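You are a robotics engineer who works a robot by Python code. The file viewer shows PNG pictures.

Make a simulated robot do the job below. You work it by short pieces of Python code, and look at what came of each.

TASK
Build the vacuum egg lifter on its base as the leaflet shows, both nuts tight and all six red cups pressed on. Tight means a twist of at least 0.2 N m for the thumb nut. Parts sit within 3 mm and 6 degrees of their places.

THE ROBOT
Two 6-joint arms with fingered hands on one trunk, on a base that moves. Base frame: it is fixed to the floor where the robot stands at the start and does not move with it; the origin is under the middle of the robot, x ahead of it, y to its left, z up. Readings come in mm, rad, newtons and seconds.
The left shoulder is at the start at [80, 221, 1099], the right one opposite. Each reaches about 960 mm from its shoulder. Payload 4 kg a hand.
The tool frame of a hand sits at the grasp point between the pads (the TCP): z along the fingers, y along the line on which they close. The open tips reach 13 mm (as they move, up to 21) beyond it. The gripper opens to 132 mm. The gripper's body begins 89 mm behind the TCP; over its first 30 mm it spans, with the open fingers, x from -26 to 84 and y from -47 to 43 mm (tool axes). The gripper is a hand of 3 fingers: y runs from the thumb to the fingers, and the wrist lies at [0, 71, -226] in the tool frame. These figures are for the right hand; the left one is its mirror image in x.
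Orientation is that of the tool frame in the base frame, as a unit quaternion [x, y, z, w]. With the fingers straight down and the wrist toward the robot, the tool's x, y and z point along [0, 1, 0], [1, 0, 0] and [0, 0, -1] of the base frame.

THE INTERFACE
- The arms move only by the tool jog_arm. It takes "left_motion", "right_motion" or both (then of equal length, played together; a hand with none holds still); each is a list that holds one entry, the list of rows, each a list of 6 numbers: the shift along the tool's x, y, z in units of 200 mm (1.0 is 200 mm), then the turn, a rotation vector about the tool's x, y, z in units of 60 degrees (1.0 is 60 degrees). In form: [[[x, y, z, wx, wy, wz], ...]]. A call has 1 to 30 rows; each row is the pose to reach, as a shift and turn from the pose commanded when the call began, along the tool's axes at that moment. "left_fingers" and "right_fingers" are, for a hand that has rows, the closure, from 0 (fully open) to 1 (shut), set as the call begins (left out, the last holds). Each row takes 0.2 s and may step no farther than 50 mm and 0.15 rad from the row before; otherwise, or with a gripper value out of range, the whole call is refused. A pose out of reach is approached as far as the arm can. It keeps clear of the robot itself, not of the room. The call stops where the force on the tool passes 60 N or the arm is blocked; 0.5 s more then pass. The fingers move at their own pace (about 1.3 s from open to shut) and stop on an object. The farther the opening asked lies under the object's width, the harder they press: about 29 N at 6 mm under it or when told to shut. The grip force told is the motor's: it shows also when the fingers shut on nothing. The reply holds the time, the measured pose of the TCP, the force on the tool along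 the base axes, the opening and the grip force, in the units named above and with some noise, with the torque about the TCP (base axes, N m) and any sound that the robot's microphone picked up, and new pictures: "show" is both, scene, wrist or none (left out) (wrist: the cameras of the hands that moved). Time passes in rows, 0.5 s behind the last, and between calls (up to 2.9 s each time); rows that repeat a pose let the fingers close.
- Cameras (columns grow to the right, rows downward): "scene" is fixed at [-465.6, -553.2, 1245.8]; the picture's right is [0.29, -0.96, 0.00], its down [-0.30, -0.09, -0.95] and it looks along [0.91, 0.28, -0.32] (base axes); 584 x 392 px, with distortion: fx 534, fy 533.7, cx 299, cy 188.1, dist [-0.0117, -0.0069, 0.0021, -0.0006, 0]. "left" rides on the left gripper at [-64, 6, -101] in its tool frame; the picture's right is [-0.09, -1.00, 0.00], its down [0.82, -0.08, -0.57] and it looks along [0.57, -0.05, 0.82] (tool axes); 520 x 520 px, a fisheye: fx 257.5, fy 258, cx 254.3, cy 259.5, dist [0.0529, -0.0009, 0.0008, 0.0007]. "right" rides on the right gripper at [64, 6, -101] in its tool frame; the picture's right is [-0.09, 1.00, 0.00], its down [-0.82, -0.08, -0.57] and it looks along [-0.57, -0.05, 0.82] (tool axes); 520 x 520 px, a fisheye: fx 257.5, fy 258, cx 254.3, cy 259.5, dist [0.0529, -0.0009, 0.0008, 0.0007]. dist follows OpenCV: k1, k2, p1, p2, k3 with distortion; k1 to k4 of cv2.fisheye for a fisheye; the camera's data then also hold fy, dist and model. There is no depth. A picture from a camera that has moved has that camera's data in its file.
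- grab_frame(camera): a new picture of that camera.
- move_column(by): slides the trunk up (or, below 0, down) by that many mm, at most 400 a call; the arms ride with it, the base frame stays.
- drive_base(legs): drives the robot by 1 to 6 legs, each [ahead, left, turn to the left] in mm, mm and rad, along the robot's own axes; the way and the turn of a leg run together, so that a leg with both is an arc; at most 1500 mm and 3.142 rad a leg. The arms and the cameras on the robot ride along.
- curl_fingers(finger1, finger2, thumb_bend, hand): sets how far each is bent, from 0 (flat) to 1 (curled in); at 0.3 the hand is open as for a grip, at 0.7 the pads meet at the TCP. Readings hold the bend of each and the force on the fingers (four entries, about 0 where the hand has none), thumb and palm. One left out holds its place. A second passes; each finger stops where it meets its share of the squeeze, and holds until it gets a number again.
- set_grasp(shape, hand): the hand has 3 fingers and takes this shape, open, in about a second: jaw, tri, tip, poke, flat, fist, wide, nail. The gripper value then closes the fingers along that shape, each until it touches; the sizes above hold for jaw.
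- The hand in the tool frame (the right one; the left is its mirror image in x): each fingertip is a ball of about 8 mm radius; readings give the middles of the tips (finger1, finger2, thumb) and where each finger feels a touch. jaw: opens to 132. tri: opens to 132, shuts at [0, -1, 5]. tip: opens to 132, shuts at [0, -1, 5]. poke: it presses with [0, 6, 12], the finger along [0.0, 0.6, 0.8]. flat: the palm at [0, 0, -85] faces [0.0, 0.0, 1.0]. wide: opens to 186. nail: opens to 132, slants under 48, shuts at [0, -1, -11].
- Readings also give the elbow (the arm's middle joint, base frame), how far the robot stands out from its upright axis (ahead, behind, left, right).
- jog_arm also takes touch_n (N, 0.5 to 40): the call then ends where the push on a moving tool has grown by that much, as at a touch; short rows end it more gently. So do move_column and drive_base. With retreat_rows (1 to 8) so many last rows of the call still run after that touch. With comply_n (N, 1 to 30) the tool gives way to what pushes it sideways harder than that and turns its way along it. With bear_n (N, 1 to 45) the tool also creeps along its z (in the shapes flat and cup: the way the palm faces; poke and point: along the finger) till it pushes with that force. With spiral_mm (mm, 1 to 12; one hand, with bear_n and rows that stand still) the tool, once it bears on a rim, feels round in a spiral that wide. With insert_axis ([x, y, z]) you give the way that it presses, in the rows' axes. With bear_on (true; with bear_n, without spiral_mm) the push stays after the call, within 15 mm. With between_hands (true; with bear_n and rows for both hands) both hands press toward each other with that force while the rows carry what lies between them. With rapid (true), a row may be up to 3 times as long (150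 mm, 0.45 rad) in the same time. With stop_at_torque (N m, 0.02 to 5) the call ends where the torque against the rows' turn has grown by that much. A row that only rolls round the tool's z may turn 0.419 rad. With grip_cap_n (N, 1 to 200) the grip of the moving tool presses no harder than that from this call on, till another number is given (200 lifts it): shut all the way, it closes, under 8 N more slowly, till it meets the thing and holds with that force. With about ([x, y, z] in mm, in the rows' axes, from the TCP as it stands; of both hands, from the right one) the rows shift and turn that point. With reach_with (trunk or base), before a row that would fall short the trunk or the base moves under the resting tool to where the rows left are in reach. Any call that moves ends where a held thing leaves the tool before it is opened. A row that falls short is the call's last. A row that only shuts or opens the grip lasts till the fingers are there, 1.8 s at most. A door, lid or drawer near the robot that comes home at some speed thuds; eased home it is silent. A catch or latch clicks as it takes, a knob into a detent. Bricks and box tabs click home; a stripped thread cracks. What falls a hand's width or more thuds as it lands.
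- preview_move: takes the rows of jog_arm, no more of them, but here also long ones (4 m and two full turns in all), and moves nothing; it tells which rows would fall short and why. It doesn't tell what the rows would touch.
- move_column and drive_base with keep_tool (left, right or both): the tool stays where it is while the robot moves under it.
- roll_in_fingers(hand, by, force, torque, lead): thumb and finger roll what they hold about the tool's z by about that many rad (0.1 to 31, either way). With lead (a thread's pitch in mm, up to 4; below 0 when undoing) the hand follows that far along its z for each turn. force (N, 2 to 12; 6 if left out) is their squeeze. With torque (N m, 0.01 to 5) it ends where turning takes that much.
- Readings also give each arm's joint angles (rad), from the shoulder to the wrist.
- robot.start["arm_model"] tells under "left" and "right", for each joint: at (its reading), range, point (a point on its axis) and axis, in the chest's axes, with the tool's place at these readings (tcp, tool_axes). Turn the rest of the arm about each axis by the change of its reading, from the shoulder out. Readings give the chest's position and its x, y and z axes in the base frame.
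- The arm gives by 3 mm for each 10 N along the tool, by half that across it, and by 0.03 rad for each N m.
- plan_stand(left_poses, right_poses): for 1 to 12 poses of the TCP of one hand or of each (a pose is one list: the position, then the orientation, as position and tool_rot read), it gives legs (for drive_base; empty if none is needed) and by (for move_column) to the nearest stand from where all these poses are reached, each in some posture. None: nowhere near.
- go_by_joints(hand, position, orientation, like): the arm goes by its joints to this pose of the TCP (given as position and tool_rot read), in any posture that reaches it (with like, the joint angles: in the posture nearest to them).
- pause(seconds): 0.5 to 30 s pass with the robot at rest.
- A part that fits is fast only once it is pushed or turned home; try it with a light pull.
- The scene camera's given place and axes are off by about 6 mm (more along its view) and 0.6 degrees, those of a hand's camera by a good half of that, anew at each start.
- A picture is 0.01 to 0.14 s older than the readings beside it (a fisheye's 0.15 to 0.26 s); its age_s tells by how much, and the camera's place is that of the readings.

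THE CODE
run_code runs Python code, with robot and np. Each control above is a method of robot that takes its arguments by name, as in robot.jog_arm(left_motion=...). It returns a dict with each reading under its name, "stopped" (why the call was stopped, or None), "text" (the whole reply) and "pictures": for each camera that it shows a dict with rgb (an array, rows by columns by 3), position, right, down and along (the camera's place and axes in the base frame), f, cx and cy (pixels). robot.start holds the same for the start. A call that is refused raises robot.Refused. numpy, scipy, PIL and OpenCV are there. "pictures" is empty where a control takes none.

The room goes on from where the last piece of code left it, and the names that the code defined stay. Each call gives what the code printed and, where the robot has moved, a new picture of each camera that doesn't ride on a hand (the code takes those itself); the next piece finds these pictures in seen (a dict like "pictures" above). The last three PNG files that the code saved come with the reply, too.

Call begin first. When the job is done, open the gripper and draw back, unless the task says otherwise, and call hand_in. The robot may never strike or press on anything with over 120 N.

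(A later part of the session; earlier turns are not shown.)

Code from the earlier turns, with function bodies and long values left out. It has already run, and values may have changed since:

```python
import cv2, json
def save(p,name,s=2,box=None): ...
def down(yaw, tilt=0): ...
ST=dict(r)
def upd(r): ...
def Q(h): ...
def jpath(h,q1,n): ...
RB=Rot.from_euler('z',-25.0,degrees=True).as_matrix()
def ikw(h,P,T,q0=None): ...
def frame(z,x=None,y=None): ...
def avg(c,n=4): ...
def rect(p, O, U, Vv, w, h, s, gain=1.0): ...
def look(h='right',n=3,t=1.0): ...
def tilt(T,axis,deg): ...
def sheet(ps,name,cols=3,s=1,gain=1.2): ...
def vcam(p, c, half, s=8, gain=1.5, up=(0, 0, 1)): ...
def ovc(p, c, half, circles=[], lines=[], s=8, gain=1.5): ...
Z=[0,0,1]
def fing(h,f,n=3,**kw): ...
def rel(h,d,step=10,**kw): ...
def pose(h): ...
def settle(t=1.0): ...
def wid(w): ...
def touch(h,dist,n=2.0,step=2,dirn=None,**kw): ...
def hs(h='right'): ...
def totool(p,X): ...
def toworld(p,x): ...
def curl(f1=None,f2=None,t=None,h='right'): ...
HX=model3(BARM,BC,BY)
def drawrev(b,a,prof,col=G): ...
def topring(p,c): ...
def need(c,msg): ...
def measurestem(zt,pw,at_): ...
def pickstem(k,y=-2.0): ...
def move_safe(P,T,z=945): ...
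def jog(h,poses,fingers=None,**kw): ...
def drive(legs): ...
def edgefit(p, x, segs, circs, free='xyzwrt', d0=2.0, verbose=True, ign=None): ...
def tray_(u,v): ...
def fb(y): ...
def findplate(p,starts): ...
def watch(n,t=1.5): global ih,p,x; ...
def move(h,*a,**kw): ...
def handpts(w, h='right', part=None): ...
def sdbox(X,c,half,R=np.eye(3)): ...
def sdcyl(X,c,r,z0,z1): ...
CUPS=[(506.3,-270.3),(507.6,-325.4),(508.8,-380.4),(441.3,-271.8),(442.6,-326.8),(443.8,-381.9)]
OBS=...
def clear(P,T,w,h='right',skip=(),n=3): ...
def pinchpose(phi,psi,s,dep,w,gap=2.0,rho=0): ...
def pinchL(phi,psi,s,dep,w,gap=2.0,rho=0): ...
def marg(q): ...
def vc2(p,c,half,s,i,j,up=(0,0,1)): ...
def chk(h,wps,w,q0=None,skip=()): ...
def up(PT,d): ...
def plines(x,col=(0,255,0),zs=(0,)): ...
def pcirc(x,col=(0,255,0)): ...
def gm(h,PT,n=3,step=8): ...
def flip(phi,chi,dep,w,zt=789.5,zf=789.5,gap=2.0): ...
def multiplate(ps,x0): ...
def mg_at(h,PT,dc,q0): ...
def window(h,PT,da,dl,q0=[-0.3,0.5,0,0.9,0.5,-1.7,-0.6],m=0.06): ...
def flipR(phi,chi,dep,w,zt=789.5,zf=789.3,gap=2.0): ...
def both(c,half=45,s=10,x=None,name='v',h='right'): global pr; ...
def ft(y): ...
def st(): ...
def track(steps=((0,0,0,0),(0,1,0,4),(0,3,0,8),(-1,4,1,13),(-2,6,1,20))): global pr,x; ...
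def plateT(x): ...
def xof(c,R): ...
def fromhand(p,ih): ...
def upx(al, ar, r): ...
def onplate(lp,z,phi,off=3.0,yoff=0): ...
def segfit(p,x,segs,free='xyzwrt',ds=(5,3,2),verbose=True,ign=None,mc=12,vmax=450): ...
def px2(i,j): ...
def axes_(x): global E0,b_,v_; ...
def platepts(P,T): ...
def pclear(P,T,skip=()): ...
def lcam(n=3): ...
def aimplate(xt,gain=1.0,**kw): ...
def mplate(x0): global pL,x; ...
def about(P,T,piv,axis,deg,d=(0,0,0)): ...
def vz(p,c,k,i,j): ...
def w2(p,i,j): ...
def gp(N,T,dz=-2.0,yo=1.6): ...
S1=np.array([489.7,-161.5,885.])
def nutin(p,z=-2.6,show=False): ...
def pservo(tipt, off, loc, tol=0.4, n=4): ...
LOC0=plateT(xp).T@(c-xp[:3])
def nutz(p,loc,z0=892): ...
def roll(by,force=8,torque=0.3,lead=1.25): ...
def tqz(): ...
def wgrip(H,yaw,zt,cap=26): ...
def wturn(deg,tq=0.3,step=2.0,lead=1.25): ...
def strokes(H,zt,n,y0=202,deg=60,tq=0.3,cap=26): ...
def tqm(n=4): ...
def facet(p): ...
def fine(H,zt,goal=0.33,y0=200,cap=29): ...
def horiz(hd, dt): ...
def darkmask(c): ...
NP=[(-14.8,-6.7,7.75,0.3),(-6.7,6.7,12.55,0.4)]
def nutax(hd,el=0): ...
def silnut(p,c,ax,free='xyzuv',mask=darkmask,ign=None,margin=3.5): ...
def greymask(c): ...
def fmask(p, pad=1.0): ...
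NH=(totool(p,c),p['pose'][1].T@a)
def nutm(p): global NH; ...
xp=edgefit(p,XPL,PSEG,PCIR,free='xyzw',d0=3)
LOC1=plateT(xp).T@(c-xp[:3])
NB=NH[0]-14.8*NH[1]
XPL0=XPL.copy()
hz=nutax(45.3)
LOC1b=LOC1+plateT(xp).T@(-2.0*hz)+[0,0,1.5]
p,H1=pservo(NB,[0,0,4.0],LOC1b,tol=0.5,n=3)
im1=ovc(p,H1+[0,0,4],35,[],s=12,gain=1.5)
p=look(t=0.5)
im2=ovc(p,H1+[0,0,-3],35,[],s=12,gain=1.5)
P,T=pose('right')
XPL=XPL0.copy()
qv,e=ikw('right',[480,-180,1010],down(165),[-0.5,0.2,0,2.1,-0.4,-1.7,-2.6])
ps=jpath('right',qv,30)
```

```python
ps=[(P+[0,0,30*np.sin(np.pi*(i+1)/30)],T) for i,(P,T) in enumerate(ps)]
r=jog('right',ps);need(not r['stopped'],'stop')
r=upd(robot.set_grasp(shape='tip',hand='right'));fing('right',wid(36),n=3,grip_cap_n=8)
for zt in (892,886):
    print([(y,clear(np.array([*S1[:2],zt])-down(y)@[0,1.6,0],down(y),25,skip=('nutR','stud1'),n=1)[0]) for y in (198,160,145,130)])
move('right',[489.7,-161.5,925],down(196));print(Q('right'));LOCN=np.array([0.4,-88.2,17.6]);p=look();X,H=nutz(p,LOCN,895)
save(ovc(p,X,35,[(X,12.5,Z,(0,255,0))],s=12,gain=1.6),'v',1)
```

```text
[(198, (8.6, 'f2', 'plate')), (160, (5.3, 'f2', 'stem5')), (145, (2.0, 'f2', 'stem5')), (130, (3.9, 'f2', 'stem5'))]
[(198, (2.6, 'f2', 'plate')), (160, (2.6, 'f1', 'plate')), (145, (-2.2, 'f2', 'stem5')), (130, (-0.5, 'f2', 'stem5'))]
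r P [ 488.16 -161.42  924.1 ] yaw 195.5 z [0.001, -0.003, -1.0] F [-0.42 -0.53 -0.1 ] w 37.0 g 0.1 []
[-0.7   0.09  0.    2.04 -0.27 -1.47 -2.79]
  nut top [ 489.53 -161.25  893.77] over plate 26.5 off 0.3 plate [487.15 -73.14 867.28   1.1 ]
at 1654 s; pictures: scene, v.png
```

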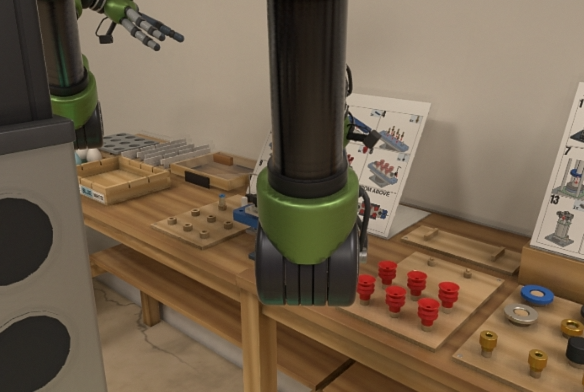

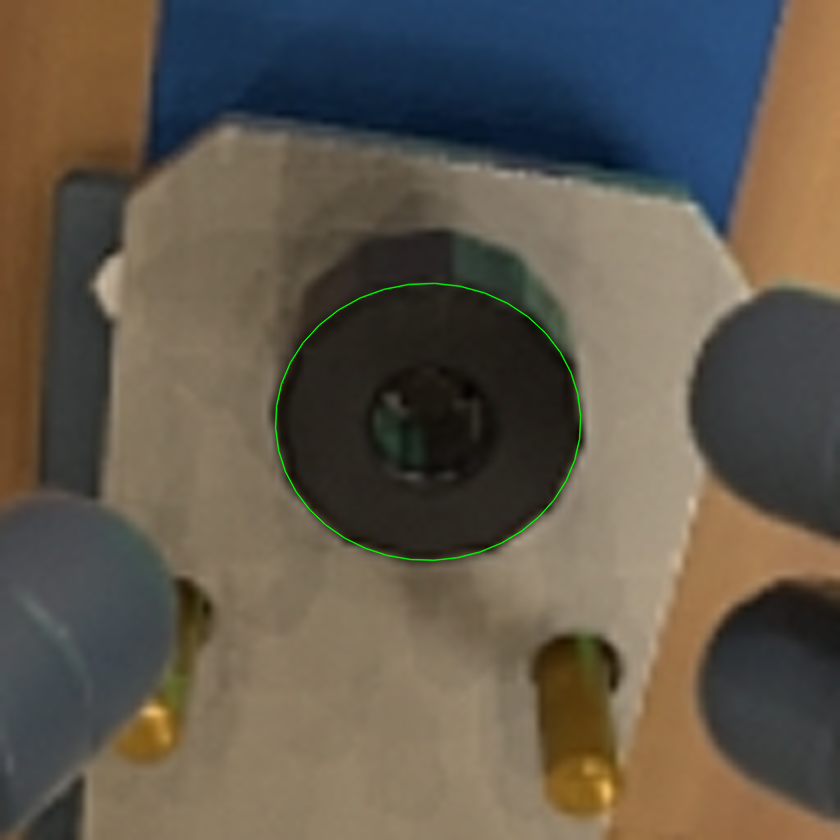

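```python
def qstrokes(n,y0=203,deg=50,cap=11,zin=-1.0,tq=0.25,press=False,every=3):
    global X,H
    for k in range(n):
        T=down(y0);fing('right',wid(30),n=1);tgt=np.array([-0.3,1.6,zin])
        move('right',X-T@tgt,T,quiet=True,astep=0.14)
        if k%every==0:
            p=look(t=0.6,n=2);X,H=nutz(p,LOCN,X[2]);d=totool(p,X)-tgt
            if abs(d[0])>0.6 or abs(d[1])>0.8 or abs(d[2])>1.3: rel('right',T@d*0.9,quiet=True)
        fing('right',1.0,n=2,grip_cap_n=cap)
        if press and k==0: touch('right',2.0,n=2.0,step=0.4)
        P,T=pose('right');c=P+T@[-0.3,1.6,0];m=int(np.ceil(deg/5));ps=[]
        for i in range(m):
            d=deg*(i+1)/m;Rr=tilt(np.eye(3),[0,0,1],-d);ps.append((c+Rr@(P-c)-[0,0,1.25*d/360],Rr@T))
        r=jog('right',ps,stop_at_torque=tq);X=X-[0,0,1.25*deg/360];F=RB.T@np.array(ST['right_wrist_force'])
        print(k,'tq %.2f'%tqz(),'F',F,'g',ST['right_gripper_force'],r['stopped'] or '',r.get('heard') or '')
        if r['stopped'] or tqz()>0.15: return True
    return False
T=down(203);gm('right',(X-T@[-0.3,1.6,-1.0],T),n=3,step=5)
done=qstrokes(10,press=True)
```

```text
r P [ 492.35 -161.89  892.8 ] yaw 203.2 z [-0.001, 0.003, -1.0] F [ 0.54  0.03 -0.7 ] w 37.0 g 0.2 
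  nut top [ 489.45 -161.65  894.02] over plate 26.9 off 0.3 plate [487.06 -73.57 867.11   1.14]
r P [ 490.8 -161.4  893.3] yaw 202.7 z [-0.002, 0.001, -1.0] F [-1.44 -0.23 -0.2 ] w 19.5 g 11.2 ["stopped in row 4 (right hand): the force on the tool changed by as much as was asked; the commanded pose now lies on the row's line, as far along as the tool got"]
0 tq 0.02 F [-0.59 -2.04  1.7 ] g 11.6  
1 tq 0.05 F [ 1.36 -2.68  0.  ] g 10.8  
2 tq 0.06 F [-2.43 -0.69  0.1 ] g 7.8  
  nut top [ 489.59 -160.42  893.38] over plate 26.3 off 0.2 plate [487.28 -72.33 867.12   1.11]
3 tq 0.03 F [1.14 2.3  0.5 ] g 11.1  
4 tq 0.01 F [-0.34  3.81  0.8 ] g 10.4  
5 tq 0.03 F [ 1.4  2.2 -0.3] g 11.1  
  nut top [ 489.92 -160.83  891.74] over plate 25.5 off 0.4 plate [487.52 -72.78 866.26   1.07]
6 tq 0.05 F [-3.43  0.72 -0.6 ] g 11.1  
7 tq 0.03 F [ 0.7  1.1 -0.5] g 11.0  
8 tq 0.02 F [0.09 0.04 0.2 ] g 8.2  
  nut top [ 489.73 -161.63  892.61] over plate 25.5 off 0.3 plate [487.37 -73.56 867.14   1.1 ]
9 tq 0.01 F [0.74 0.79 0.6 ] g 11.2
at 1731 s; pictures: scene
```

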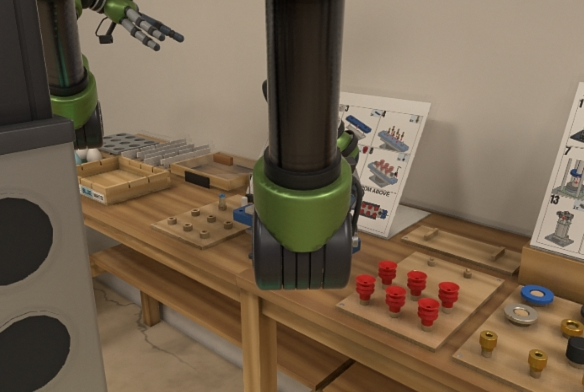

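```python
done=qstrokes(13,every=4)
```

```text
nut top [ 489.5  -160.44  892.19] over plate 25.0 off 0.3 plate [487.14 -72.38 867.15   1.07]
0 tq 0.05 F [-0.26  0.32 -0.5 ] g 11.1  
1 tq -0.01 F [ 1.71  3.67 -0.3 ] g 10.8  
2 tq 0.04 F [-1.4  -1.98  0.  ] g 9.8  
3 tq 0.05 F [-1.05 -0.6   0.9 ] g 8.1  
  nut top [ 488.86 -160.89  891.35] over plate 24.5 off 0.3 plate [486.62 -72.81 866.82   1.04]
4 tq 0.02 F [ 0.05 -2.95 -0.3 ] g 10.5  
5 tq 0.04 F [ 2.45 -1.95  1.6 ] g 10.9  
6 tq 0.04 F [ 0.56 -2.39  0.2 ] g 10.7  
7 tq 0.00 F [ 2.62  2.43 -0.5 ] g 10.9  
  nut top [ 489.37 -161.19  891.89] over plate 24.2 off 0.2 plate [487.21 -73.09 867.69   1.  ]
8 tq 0.04 F [-0.53 -2.89 -0.1 ] g 11.1  
9 tq 0.02 F [-1.71 -0.36  0.4 ] g 11.4  
10 tq 0.00 F [ 1.11 -0.25  0.1 ] g 11.1  
11 tq 0.02 F [-0.57 -2.8   0.  ] g 9.3  
  nut top [ 489.7  -161.6   890.57] over plate 23.4 off 0.2 plate [487.54 -73.5  867.18   1.  ]
12 tq -0.02 F [-1.36  1.02  0.  ] g 8.5
at 1827 s; pictures: scene
```

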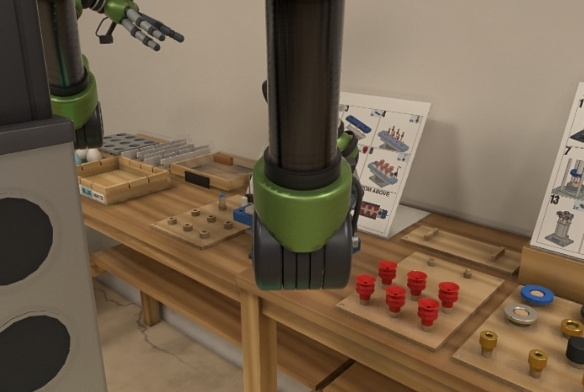

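```python
done=qstrokes(18,deg=45,every=4,cap=13,zin=-0.8)
```

```text
nut top [ 489.29 -161.37  889.77] over plate 22.9 off 0.4 plate [486.66 -73.35 866.85   1.18]
0 tq 0.03 F [-1.26 -1.8   0.4 ] g 12.8  
1 tq 0.07 F [-1.92 -3.21 -0.8 ] g 12.9  
2 tq 0.06 F [ 1.05 -2.49  0.3 ] g 13.6  
3 tq 0.05 F [-1.07 -3.15  0.3 ] g 13.2  
  nut top [ 489.55 -161.04  890.07] over plate 22.7 off 0.2 plate [487.28 -72.92 867.33   1.13]
4 tq 0.03 F [-2.31 -5.93 -0.2 ] g 13.2  
5 tq 0.00 F [ 1.14 -2.45 -0.2 ] g 12.5  
6 tq 0.04 F [ 1.81 -2.69  0.8 ] g 13.2  
7 tq 0.09 F [ 0.84 -3.69  0.1 ] g 13.0  
  nut top [ 489.39 -161.59  889.39] over plate 21.9 off 0.2 plate [487.08 -73.48 867.5    1.13]
8 tq 0.13 F [ 1.56 -3.58 -0.2 ] g 12.5  
9 tq 0.20 F [ 1.77 -0.72 -0.4 ] g 13.6
at 1902 s; pictures: scene
```

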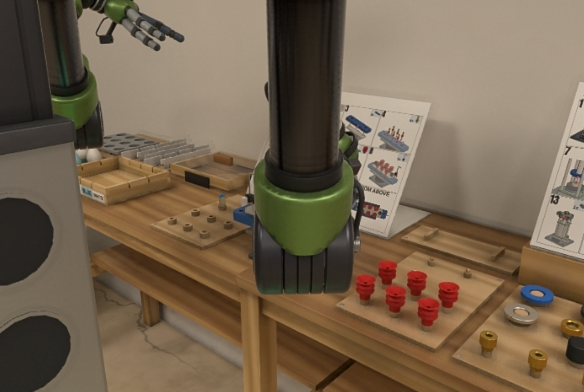

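```python
def fine(H,zt,goal=0.32,y0=203,cap=29,nmax=5):
    wgrip(H,y0,zt,cap);print('start',tqm(2));ims=[facet(avg('right',2))]
    for k in range(nmax):
        r=wturn(7.5,0.45,step=1.5);t=tqm(3);print('   mean tq %.3f'%t,ST['right_finger forces'])
        if t>goal or r['stopped']: break
    ims.append(facet(avg('right',2)));sheet(ims,'v',2,1,1);return t
t=fine(H,886.5)
```

```text
nut top [ 489.33 -161.42  889.93] over plate 22.1 off 0.4 plate [487.05 -73.4  867.87   0.96]
  w 17.9 g 29.2 ff [13.9, 13.8, 0.0, 0.0, 26.2, 0.1] tips [[12.4, 16.5, 5.4], [-11.9, 16.3, 4.5], [-0.3, -15.0, 2.3]] F [ 0.03  1.12 -0.1 ] Tq [-0.05  0.12  0.12]
start 0.135
r P [ 491.71 -160.53  887.4 ] yaw 196.1 z [0.001, 0.006, -1.0] F [ 1.86  2.41 -0.3 ] w 18.3 g 29.1 []
   tq 0.24 None
   mean tq 0.213 [15.6, 14.2, 0.0, 0.0, 29.5, 0.0]
r P [ 490.93 -161.23  886.5 ] yaw 188.8 z [0.0, 0.009, -1.0] F [ 5.2   3.75 -0.5 ] w 18.6 g 29.4 []
   tq 0.24 None
   mean tq 0.230 [15.0, 12.9, 0.0, 0.1, 30.1, 0.0]
r P [ 491.15 -161.68  886.4 ] yaw 181.1 z [-0.0, 0.007, -1.0] F [ 1.9  4.2 -0.7] w 18.6 g 29.1 []
   tq 0.27 None
   mean tq 0.260 [15.6, 14.5, 0.0, 0.0, 29.8, 0.1]
r P [ 491.51 -161.51  886.6 ] yaw 173.8 z [-0.002, 0.001, -1.0] F [ 4.47  2.96 -0.9 ] w 18.6 g 28.7 []
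   tq 0.26 None
   mean tq 0.287 [16.0, 13.8, 0.0, 0.0, 30.8, 0.1]
r P [ 491.36 -161.91  886.5 ] yaw 166.4 z [-0.001, 0.006, -1.0] F [ 3.79  2.98 -0.2 ] w 18.6 g 29.3 []
   tq 0.29 None
   mean tq 0.303 [15.9, 14.6, 0.1, 0.0, 30.9, 0.0]
at 1925 s; pictures: scene, v.png
```

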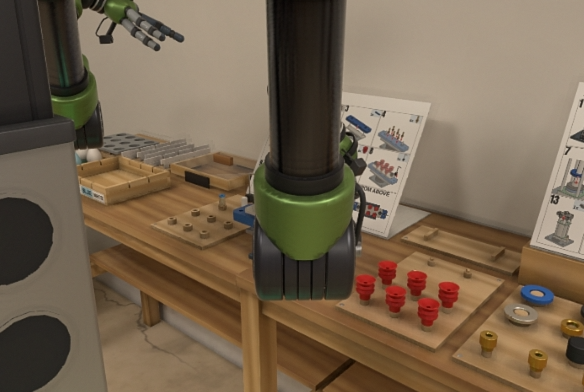

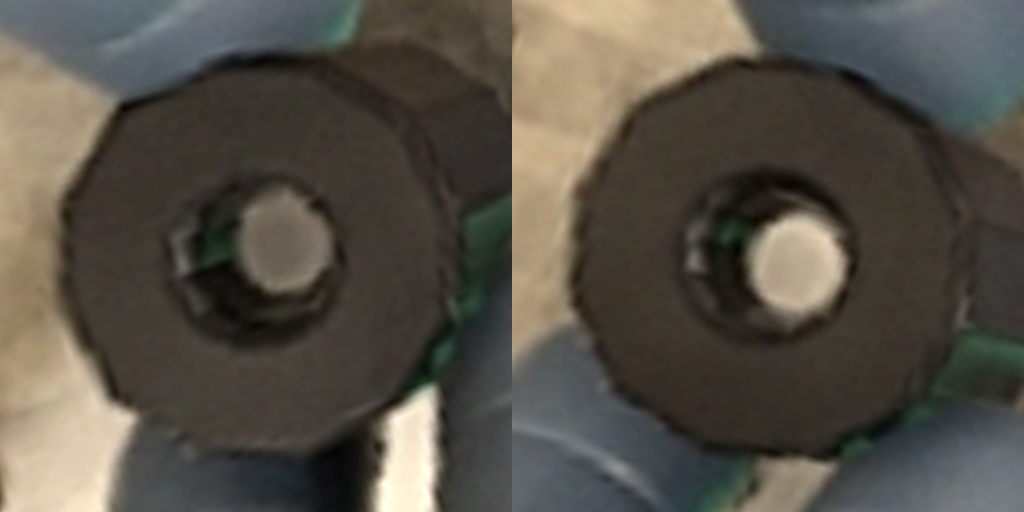

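```python
t=fine(H,886.5,goal=0.34,nmax=4)
fing('right',wid(36),n=2);rel('right',[0,0,45],step=15,quiet=True)
LOCN=LOC0;T=down(200);move('right',[486,14.5,932],T);p=look(t=0.6);X,H=nutz(p,LOCN,889);gm('right',(X-T@[-0.3,1.6,-2.6],T),n=3,step=6)
t=fine(H,886,goal=0.33,y0=200,nmax=4)
fing('right',wid(40),n=2);rel('right',[0,0,60],step=15)
```

```text
nut top [ 489.71 -161.2   888.67] over plate 21.8 off 0.3 plate [487.37 -73.14 866.91   1.06]
  w 20.0 g 29.5 ff [12.8, 14.0, 0.0, 0.0, 26.5, 0.0] tips [[12.2, 15.5, 4.0], [-11.5, 16.2, 5.1], [-0.3, -16.0, 3.3]] F [ 1.01 -0.74 -0.4 ] Tq [-0.04  0.08 -0.07]
start -0.08
r P [ 489.41 -161.28  885.7 ] yaw 195.9 z [-0.008, 0.002, -1.0] F [ 1.24  1.13 -0.3 ] w 20.0 g 29.3 []
   tq 0.08 None
   mean tq 0.110 [14.1, 12.2, 0.1, 0.0, 24.3, 0.1]
r P [ 491.71 -162.41  885.3 ] yaw 188.6 z [-0.007, -0.001, -1.0] F [ 0.74 -0.87 -0.2 ] w 19.7 g 29.0 []
   tq 0.21 None
   mean tq 0.197 [17.4, 11.9, 0.0, 0.0, 23.7, 0.0]
r P [ 491.47 -163.08  885.4 ] yaw 181.6 z [-0.006, 0.001, -1.0] F [ 3.04 -3.44 -0.1 ] w 19.5 g 28.6 []
   tq 0.33 None
   mean tq 0.323 [19.2, 11.3, 0.0, 0.1, 25.2, 0.0]
r P [ 490.11 -163.71  884.7 ] yaw 173.7 z [-0.006, -0.001, -1.0] F [-0.68 -5.39 -0.3 ] w 18.7 g 29.3 []
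   tq 0.33 None
   mean tq 0.360 [20.9, 12.4, 0.1, 0.0, 24.9, 0.1]
r P [484.43  14.82 931.9 ] yaw 199.9 z [-0.006, 0.002, -1.0] F [ 0.97 -0.43 -0.1 ] w 36.7 g 0.0 []
  nut top [485.07  14.34 887.56] over plate 20.2 off 0.3 plate [486.61 -74.3  867.33   1.  ]
r P [486.77  15.47 884.9 ] yaw 199.8 z [-0.005, 0.004, -1.0] F [ 0.8  -0.29 -0.7 ] w 36.7 g 0.0 
  nut top [484.55  15.1  887.61] over plate 20.7 off 0.2 plate [486.26 -73.52 866.86   1.05]
  w 18.5 g 28.7 ff [13.5, 13.7, 0.0, 0.1, 26.2, 0.0] tips [[12.5, 15.4, 4.9], [-12.2, 14.3, 4.9], [0.7, -16.0, 2.4]] F [ 0.42  0.75 -0.2 ] Tq [-0.05  0.08 -0.13]
start -0.11499999999999999
r P [487.65  15.   884.6 ] yaw 193.1 z [-0.002, -0.004, -1.0] F [1.59 0.85 0.  ] w 18.7 g 29.3 []
   tq 0.18 None
   mean tq 0.197 [16.6, 10.3, 0.0, 0.0, 26.0, 0.0]
r P [487.45  14.02 886.1 ] yaw 185.5 z [0.004, -0.005, -1.0] F [ 3.81 -1.31  0.2 ] w 18.3 g 28.8 []
   tq 0.34 None
   mean tq 0.330 [20.3, 11.0, 0.0, 0.1, 28.9, 0.0]
r P [485.72  13.21 886.9 ] yaw 178.5 z [-0.002, -0.003, -1.0] F [0.95 0.56 0.2 ] w 18.0 g 28.8 []
   tq 0.33 None
   mean tq 0.350 [19.7, 12.5, 0.0, 0.0, 27.4, 0.0]
r P [486.18  11.77 945.6 ] yaw 177.9 z [-0.001, -0.002, -1.0] F [-1.1  0.7  0.1] w 40.6 g 0.1 []
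at 1973 s; pictures: scene, v.png
```

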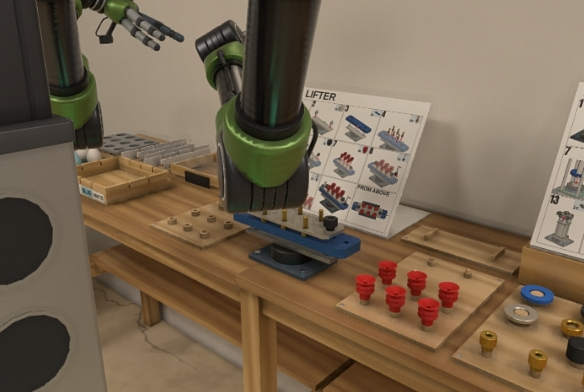

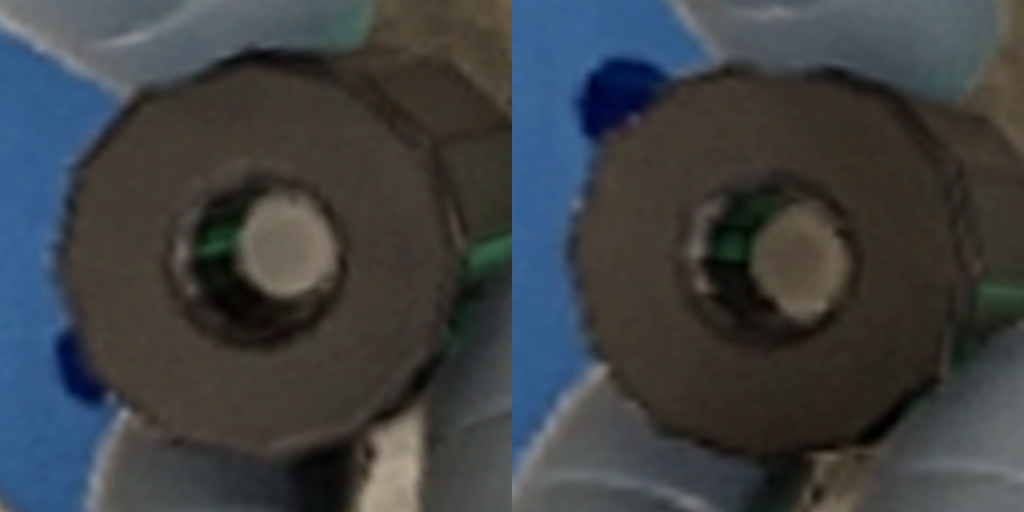

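```python
r=upd(robot.set_grasp(shape='jaw',hand='right'))
move('right',[520,-60,1000],down(170),quiet=True)
move('right',[470,-330,960],down(165),quiet=True)
T=tilt(down(165),[1,0,0],25);P=np.array([470,-345,885.]);print(clear(P,T,132,n=2));move('right',P,T);pa=look()
sheet([vcam(pa,[*CUPS[0],810],30,12,1.3),vcam(pa,[*CUPS[3],810],30,12,1.3)],'z',2,1,1);save(np.clip(pa['rgb']*1.2,0,255).astype(np.uint8),'v',2);print(pa['position'])
```

```text
[(41.6, 't', 'cup2'), (46.9, 't', 'cup1')]
r P [ 469.23 -348.    886.5 ] yaw 166.2 z [0.004, 0.426, -0.905] F [ 0.2 -0.9  0. ] w 131.6 g 0.0 []
[ 450.54 -438.23  948.64]
at 1981 s; pictures: scene, z.png, v.png
```

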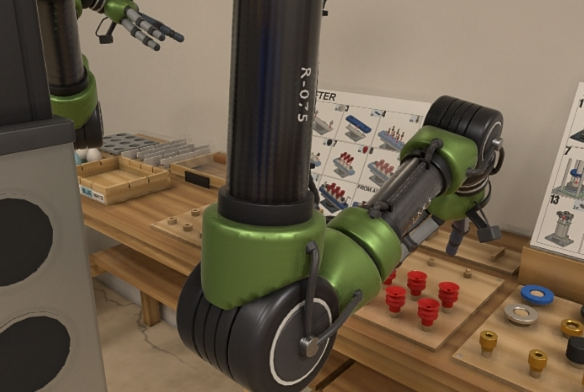

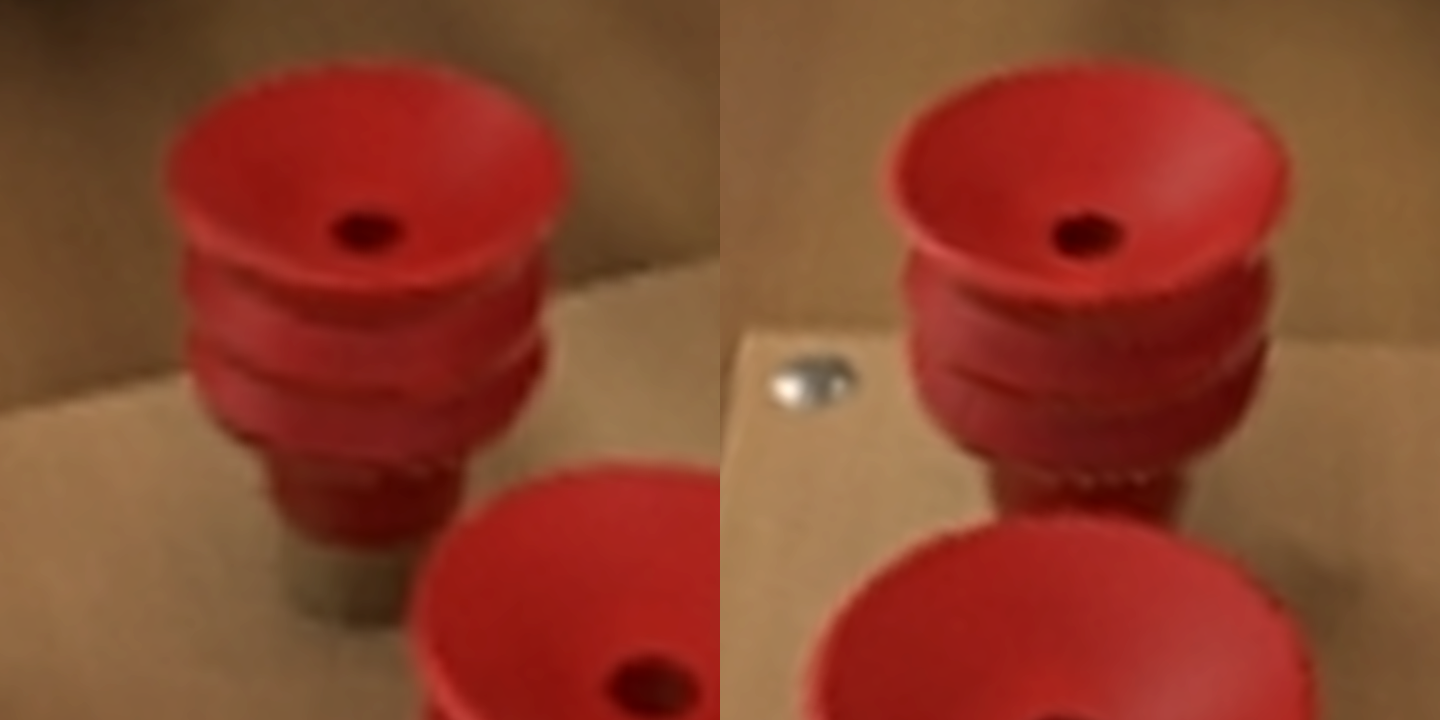

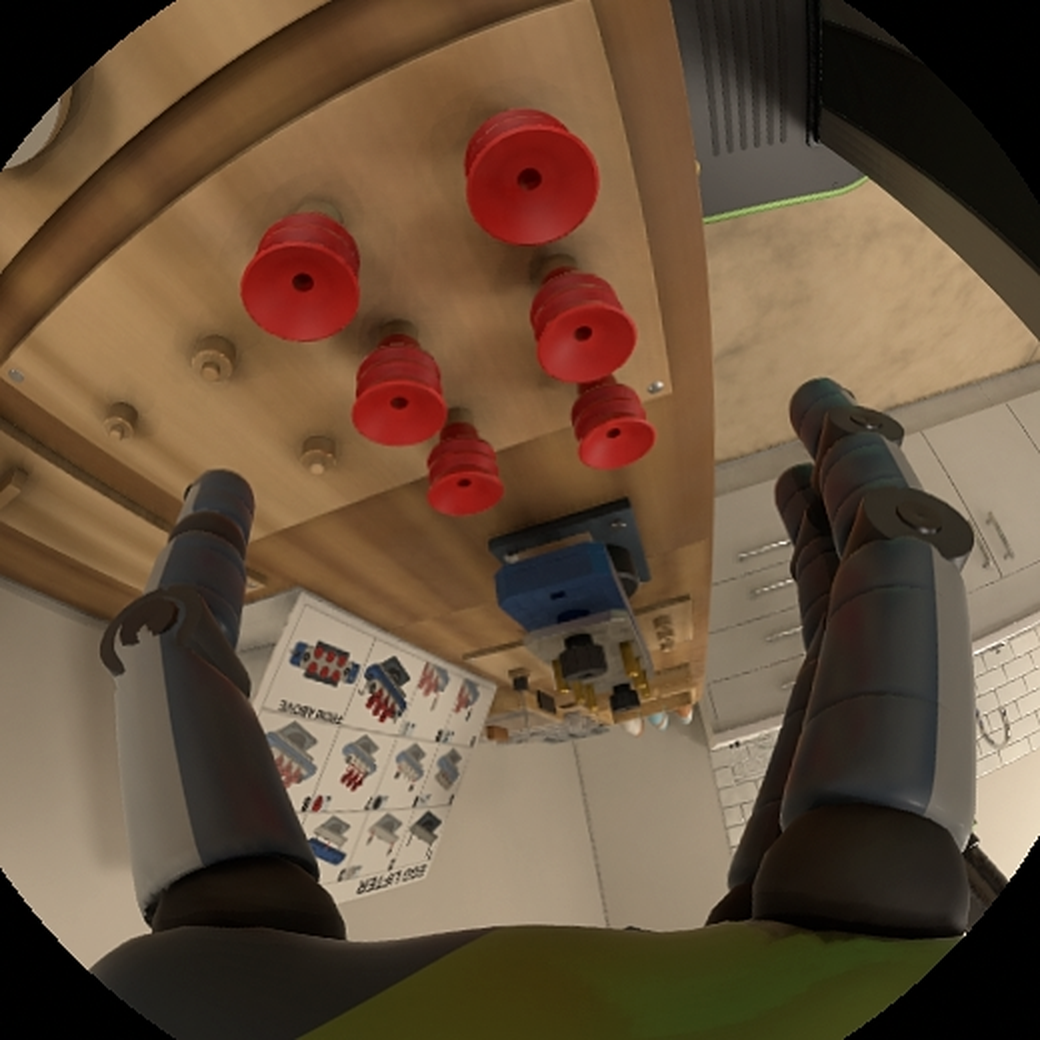

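```python
def prof(p,c,z0,z1,hw=22,s=14,gain=1.3):
    d=np.array([c[0],c[1],0.])-p['position'];d[2]=0;d/=np.linalg.norm(d);U=np.cross(d,[0,0,1.])
    im=rect(p,np.array([c[0],c[1],z1])-hw*U,U,[0,0,-1],2*hw,z1-z0,s,gain).copy()
    for z in range(int(z0//5*5+5),int(z1),5):
        j=int((z1-z)*s);im[j]=im[j]*0.6+[0,100,0];cv2.putText(im,str(z),(2,j-2),0,0.5,(255,255,0),1)
    for r_ in range(-20,21,5): i=int((r_+hw)*s);im[:,i]=im[:,i]*0.6+[0,100,0]
    return im
sheet([prof(pa,CUPS[0],780,845),prof(pa,CUPS[3],780,845)],'z',2,1,1)
move('right',[520,-250,1000],down(165),quiet=True)
T=frame([0.55,0.1,-0.83],x=[-1,0,0]);T=tilt(down(120),[0,1,0],-20);P=np.array([640,-70,960.]);print(clear(P,T,132,n=2),ikw('right',P,T,Q('right')));move('right',P,T);pb=look()
O=np.array([686+0.536*190,170,778+190.]);save(rect(pb,O,[0,-1,0],np.array([-0.536,0,-1])/1.135,330,215,5,1.3),'v',1)
```

```text
[(88.3, 't', 'leaf'), (90.5, 'f1', 'stem0')] (array([-0.81,  0.6 ,  0.  ,  1.3 , -0.94, -1.77, -1.45]), np.float64(3.380512841724608e-06))
r P [640.4  -67.92 959.9 ] yaw 118.9 z [0.345, 0.001, -0.939] F [ 0.73  0.34 -0.2 ] w 131.6 g 0.1 []
at 1986 s; pictures: scene, z.png, v.png
```

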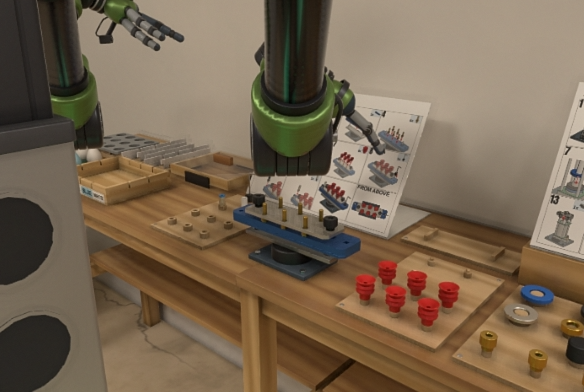

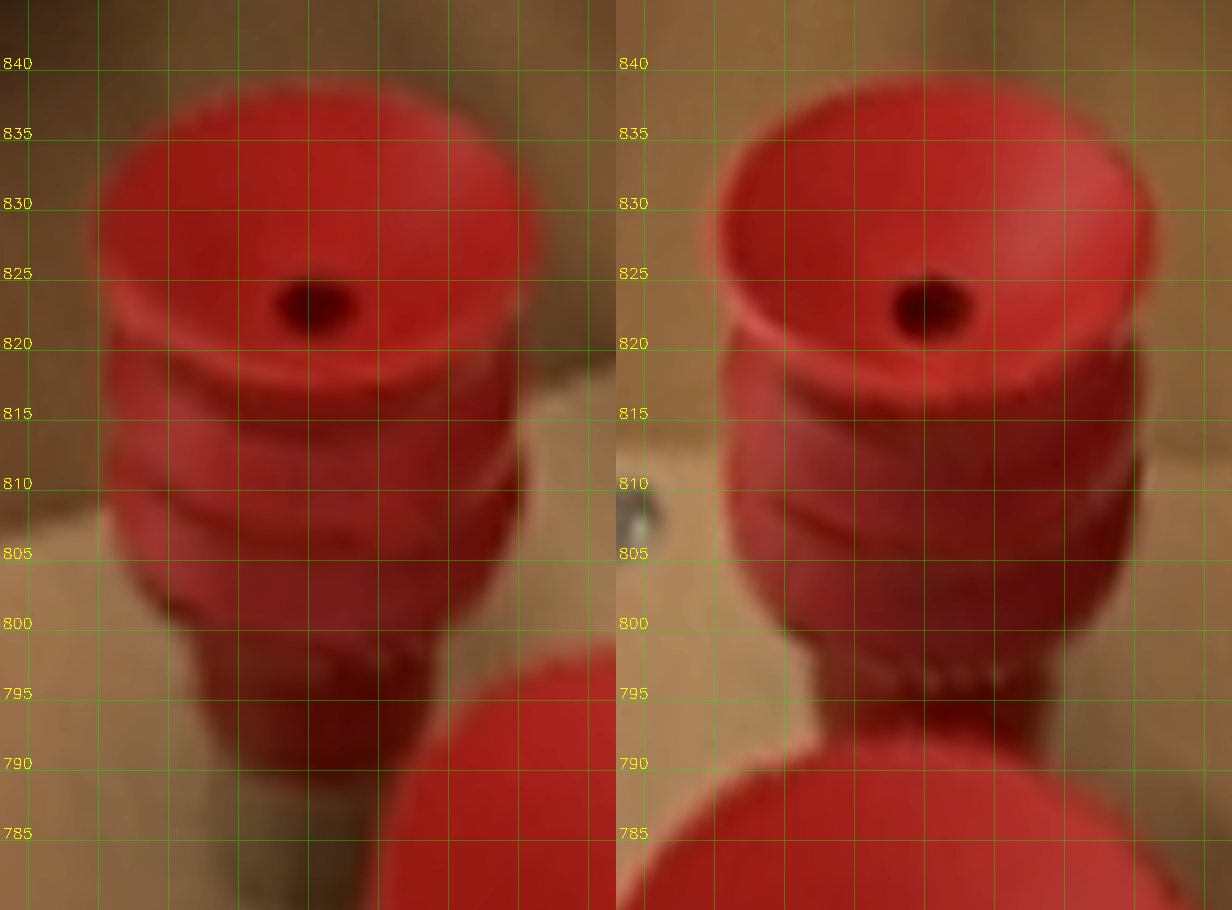

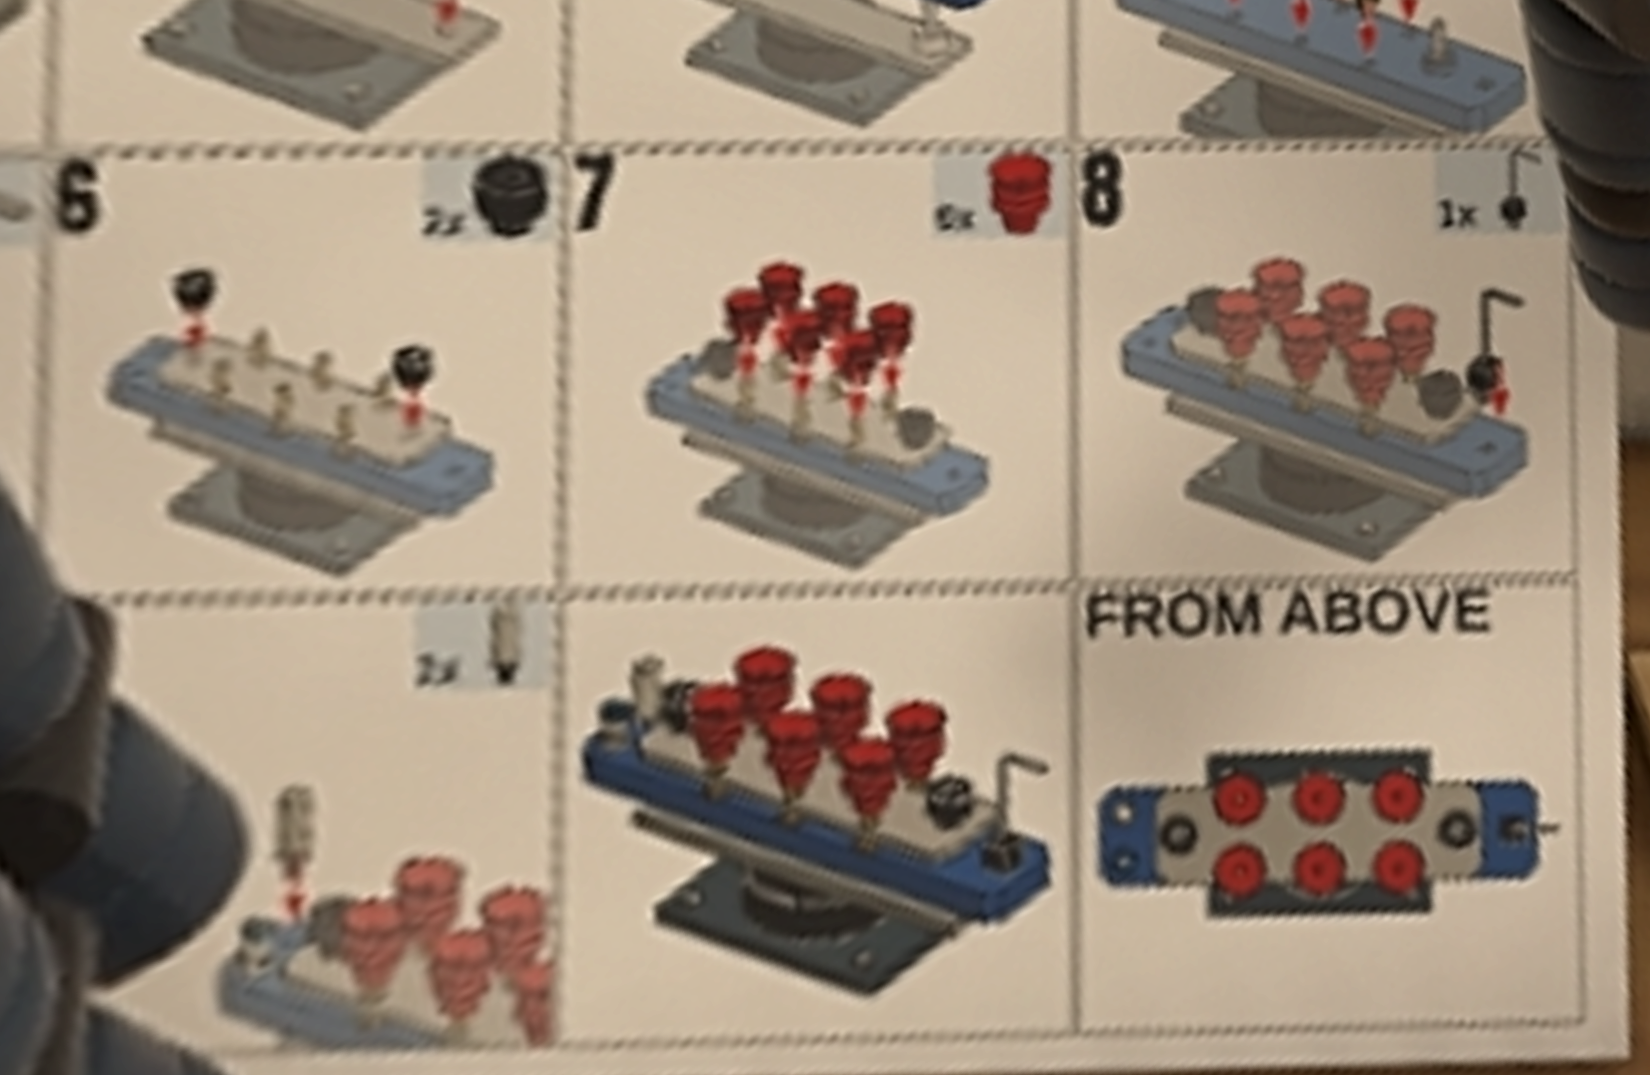

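```python
import inspect
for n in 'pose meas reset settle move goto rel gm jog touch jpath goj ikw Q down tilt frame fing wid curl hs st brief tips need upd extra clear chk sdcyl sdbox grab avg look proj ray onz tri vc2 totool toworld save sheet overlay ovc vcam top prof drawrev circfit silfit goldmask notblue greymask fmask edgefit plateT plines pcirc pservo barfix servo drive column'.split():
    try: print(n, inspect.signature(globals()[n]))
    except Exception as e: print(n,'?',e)
print(list(OBS.keys()))
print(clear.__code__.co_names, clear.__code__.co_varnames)
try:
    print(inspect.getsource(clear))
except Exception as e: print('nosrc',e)
print(CUPS, HX)
print(pose('right'))
```

```text
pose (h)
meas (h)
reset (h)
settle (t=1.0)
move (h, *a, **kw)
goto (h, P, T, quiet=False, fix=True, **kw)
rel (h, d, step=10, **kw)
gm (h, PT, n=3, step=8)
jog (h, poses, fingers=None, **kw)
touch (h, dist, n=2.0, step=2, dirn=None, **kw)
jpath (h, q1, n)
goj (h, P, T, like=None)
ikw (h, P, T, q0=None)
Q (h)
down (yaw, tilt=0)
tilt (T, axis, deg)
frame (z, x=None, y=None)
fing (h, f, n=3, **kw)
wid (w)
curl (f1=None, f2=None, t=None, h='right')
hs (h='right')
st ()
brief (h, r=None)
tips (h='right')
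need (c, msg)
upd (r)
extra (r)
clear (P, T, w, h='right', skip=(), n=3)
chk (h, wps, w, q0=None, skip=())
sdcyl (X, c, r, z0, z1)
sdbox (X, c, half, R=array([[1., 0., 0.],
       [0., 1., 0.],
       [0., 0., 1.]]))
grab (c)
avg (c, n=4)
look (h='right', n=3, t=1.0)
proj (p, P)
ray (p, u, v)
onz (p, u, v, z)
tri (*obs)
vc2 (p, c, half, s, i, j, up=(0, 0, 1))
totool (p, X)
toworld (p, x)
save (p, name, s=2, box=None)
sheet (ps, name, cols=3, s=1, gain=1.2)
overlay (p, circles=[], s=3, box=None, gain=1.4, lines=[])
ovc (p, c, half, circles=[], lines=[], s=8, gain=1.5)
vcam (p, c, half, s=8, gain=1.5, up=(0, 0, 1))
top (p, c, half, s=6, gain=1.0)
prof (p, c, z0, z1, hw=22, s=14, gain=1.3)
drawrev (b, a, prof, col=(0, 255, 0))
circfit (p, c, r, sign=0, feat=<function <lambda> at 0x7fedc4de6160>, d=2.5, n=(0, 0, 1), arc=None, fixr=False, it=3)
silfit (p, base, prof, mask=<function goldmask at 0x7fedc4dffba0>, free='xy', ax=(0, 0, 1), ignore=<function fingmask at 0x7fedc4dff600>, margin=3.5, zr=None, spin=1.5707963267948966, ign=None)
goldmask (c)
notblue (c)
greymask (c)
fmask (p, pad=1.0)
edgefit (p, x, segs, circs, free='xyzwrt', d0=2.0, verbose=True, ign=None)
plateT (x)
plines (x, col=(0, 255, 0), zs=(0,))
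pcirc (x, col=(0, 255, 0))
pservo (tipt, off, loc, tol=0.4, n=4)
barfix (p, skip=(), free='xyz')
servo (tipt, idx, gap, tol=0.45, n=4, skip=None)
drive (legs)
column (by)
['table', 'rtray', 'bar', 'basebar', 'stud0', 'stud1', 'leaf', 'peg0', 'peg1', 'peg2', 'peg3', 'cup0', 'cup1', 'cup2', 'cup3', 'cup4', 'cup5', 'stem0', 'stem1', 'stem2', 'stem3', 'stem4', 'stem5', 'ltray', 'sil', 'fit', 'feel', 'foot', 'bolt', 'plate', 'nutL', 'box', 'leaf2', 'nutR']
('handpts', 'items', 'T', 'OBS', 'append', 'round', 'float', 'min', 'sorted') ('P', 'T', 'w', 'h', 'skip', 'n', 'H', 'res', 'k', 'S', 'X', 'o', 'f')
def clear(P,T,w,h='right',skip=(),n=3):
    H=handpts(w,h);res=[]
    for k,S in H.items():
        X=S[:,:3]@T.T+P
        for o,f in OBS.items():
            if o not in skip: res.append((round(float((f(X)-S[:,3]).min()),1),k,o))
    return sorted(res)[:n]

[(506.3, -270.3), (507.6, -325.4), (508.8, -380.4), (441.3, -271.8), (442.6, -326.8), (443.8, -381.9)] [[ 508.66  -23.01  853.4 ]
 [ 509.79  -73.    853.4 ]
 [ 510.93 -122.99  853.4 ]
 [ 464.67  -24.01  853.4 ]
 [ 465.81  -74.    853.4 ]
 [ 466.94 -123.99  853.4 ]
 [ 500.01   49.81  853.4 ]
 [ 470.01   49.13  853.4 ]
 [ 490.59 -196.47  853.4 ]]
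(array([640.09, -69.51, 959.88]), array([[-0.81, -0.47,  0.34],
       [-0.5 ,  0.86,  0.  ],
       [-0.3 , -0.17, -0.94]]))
at 1986 s; pictures: none, as the robot has not moved
```

```python
def cupsd(c,zb):
    c=np.array(c[:2],float)
    return lambda X:np.minimum(np.minimum(sdcyl(X,c,16,zb+31,zb+33.5),sdcyl(X,c,14.8,zb+14,zb+27)),sdcyl(X,c,8.7,zb,zb+31))
for i in range(6): OBS['cup%d'%i]=cupsd(CUPS[i],794.5)
R=plateT(XPL);STM=[(XPL[:3]+R@[a,l,0])[:2] for a in (22,-22) for l in (50,0,-50)];print(np.array(STM))
def cupP(c,z,yaw,off=(-0.5,1.6)):
    T=down(yaw);return np.array([c[0],c[1],z])-T@[off[0],off[1],4.7],T
# width reading when holding a cup of R14.8
wc=(np.sqrt((14.8+8.2)**2-144)-7.8)+(14.8+8.6-8.7);print('w',wc, 'centre y',-(wc/2+8.7)+14.8+8.6)
for k in range(6): OBS.pop('on%d'%k,None)
def test(idx,placed,yaws,hs_=(9,13),dw=(0,6)):
    for k in placed: OBS['on%d'%k]=cupsd(STM[k],880)
    for y in yaws:
        o=[]
        for h in hs_:
            for d in dw:
                P,T=cupP(STM[idx],913.5-h,y,(0,1.4));o.append(clear(P,T,wc+d,skip=('stem%d'%idx,),n=1)[0])
        print(idx,y,o)
    for k in placed: OBS.pop('on%d'%k)
test(3,[0,1,2,4],[195,205,215,225,235])
test(5,[0,1,2,3,4],[125,135,145,155,165])
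test(4,[0,1,2],[110,120])
```

```text
[[ 508.46  -23.31]
 [ 509.59  -73.3 ]
 [ 510.73 -123.29]
 [ 464.47  -24.31]
 [ 465.61  -74.3 ]
 [ 466.74 -124.29]]
w 26.52141687034858 centre y 1.4392915648257105
3 195 [(-7.2, 't', 'on0'), (-9.2, 't', 'on0'), (-8.9, 't', 'on0'), (-9.0, 't', 'on0')]
3 205 [(-4.0, 't', 'on0'), (-5.2, 't', 'on0'), (-5.1, 't', 'on0'), (-6.2, 't', 'on0')]
3 215 [(0.6, 't', 'on0'), (0.0, 't', 'on0'), (0.1, 't', 'on0'), (-0.4, 't', 'on0')]
3 225 [(-0.2, 'f1', 'on4'), (-0.5, 'f1', 'on4'), (-0.6, 'f1', 'on4'), (-0.5, 'f1', 'on4')]
3 235 [(-4.8, 'f1', 'on4'), (-5.9, 'f1', 'on4'), (-6.2, 'f1', 'on4'), (-6.9, 'f1', 'on4')]
5 125 [(-5.7, 'f2', 'on4'), (-7.0, 'f2', 'on4'), (-7.3, 'f2', 'on4'), (-8.4, 'f2', 'on4')]
5 135 [(-1.5, 'f2', 'on4'), (-2.0, 'f2', 'on4'), (-2.1, 'f2', 'on4'), (-2.2, 'f2', 'on4')]
5 145 [(1.9, 't', 'on2'), (1.5, 't', 'on2'), (1.5, 't', 'on2'), (1.2, 't', 'on2')]
5 155 [(-2.9, 't', 'on2'), (-3.9, 't', 'on2'), (-3.8, 't', 'on2'), (-4.7, 't', 'on2')]
5 165 [(-6.7, 't', 'on2'), (-8.2, 't', 'on2'), (-8.5, 't', 'on2'), (-9.0, 't', 'on2')]
4 110 [(14.0, 't', 'on2'), (12.3, 't', 'on2'), (12.3, 't', 'on2'), (10.8, 't', 'on2')]
4 120 [(10.9, 't', 'on2'), (8.8, 't', 'on2'), (8.9, 't', 'on2'), (7.0, 't', 'on2')]
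at 1986 s; pictures: none, as the robot has not moved
```

```python
def scan(idx,placed,h=10,d=5,lift=0):
    for k in placed: OBS['on%d'%k]=cupsd(STM[k],880)
    o=[]
    for y in range(100,325,5):
        P,T=cupP(STM[idx],913.5-h+lift,y,(0,1.4));o.append((y,clear(P,T,wc+d,skip=('stem%d'%idx,),n=1)[0][0]))
    print(idx,lift,[q for q in o if q[1]>-1])
    for k in placed: OBS.pop('on%d'%k)
for lift in (0,5):
    for i in (0,3,2,5): scan(i,[k for k in range(6) if k!=i],lift=lift)
for i in range(6):
    o=[]
    for y in range(110,185,10):
        P,T=cupP(CUPS[i],818,y,(0,1.4));o.append((y,clear(P,T,wc+14,skip=('cup%d'%i,),n=1)[0]))
    print(i,[(y,c[0]) for y,c in o])
```

```text
0 0 [(115, -0.9), (120, 1.6), (125, 0.9), (320, 0.9)]
3 0 [(115, -0.9), (120, 1.6), (125, 4.3), (130, 7.0), (135, 7.0), (140, 4.2), (145, 1.4), (215, -0.0), (220, 2.5), (225, -0.5)]
2 0 [(235, -0.6), (240, 2.1), (245, 0.4), (295, -0.9), (300, 1.6), (305, 4.3), (310, 7.0), (315, 7.0), (320, 4.2)]
5 0 [(140, 0.9), (145, 1.4), (215, -0.0), (220, 2.8), (225, 5.6), (230, 6.9), (235, 5.8), (240, 3.0), (245, 0.4), (295, -0.9), (300, 1.6), (305, 0.9)]
0 5 [(115, 0.9), (120, 2.6), (125, 0.3), (320, 1.4)]
3 5 [(115, 0.9), (120, 3.0), (125, 5.4), (130, 7.9), (135, 7.1), (140, 4.6), (145, 2.1), (150, -0.3), (215, 0.8), (220, 2.7), (225, 0.2)]
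2 5 [(235, -0.9), (240, 1.4), (245, 1.9), (250, -0.1), (295, 0.9), (300, 3.0), (305, 5.4), (310, 7.9), (315, 7.1), (320, 4.6)]
5 5 [(140, 1.4), (145, 2.1), (150, -0.3), (215, 0.8), (220, 3.3), (225, 5.8), (230, 8.3), (235, 6.6), (240, 4.2), (245, 1.9), (250, -0.1), (295, 0.9), (300, 2.6), (305, 0.3)]
0 [(110, -1.3), (120, 0.3), (130, 3.2), (140, 7.5), (150, 1.7), (160, -1.5), (170, -1.8), (180, 0.8)]
1 [(110, -8.3), (120, -6.8), (130, -1.7), (140, 4.8), (150, 1.6), (160, -1.5), (170, -1.8), (180, 0.9)]
2 [(110, -8.3), (120, -6.9), (130, -1.7), (140, 4.8), (150, 1.7), (160, -1.5), (170, -1.8), (180, 0.8)]
3 [(110, -1.3), (120, 4.0), (130, 10.2), (140, 16.5), (150, 13.5), (160, 8.1), (170, 4.3), (180, 2.7)]
4 [(110, -8.3), (120, -6.9), (130, -1.7), (140, 4.7), (150, 10.9), (160, 8.0), (170, 4.2), (180, 2.7)]
5 [(110, -8.3), (120, -6.8), (130, -1.6), (140, 4.8), (150, 11.1), (160, 8.1), (170, 4.3), (180, 2.7)]
at 1986 s; pictures: none, as the robot has not moved
```

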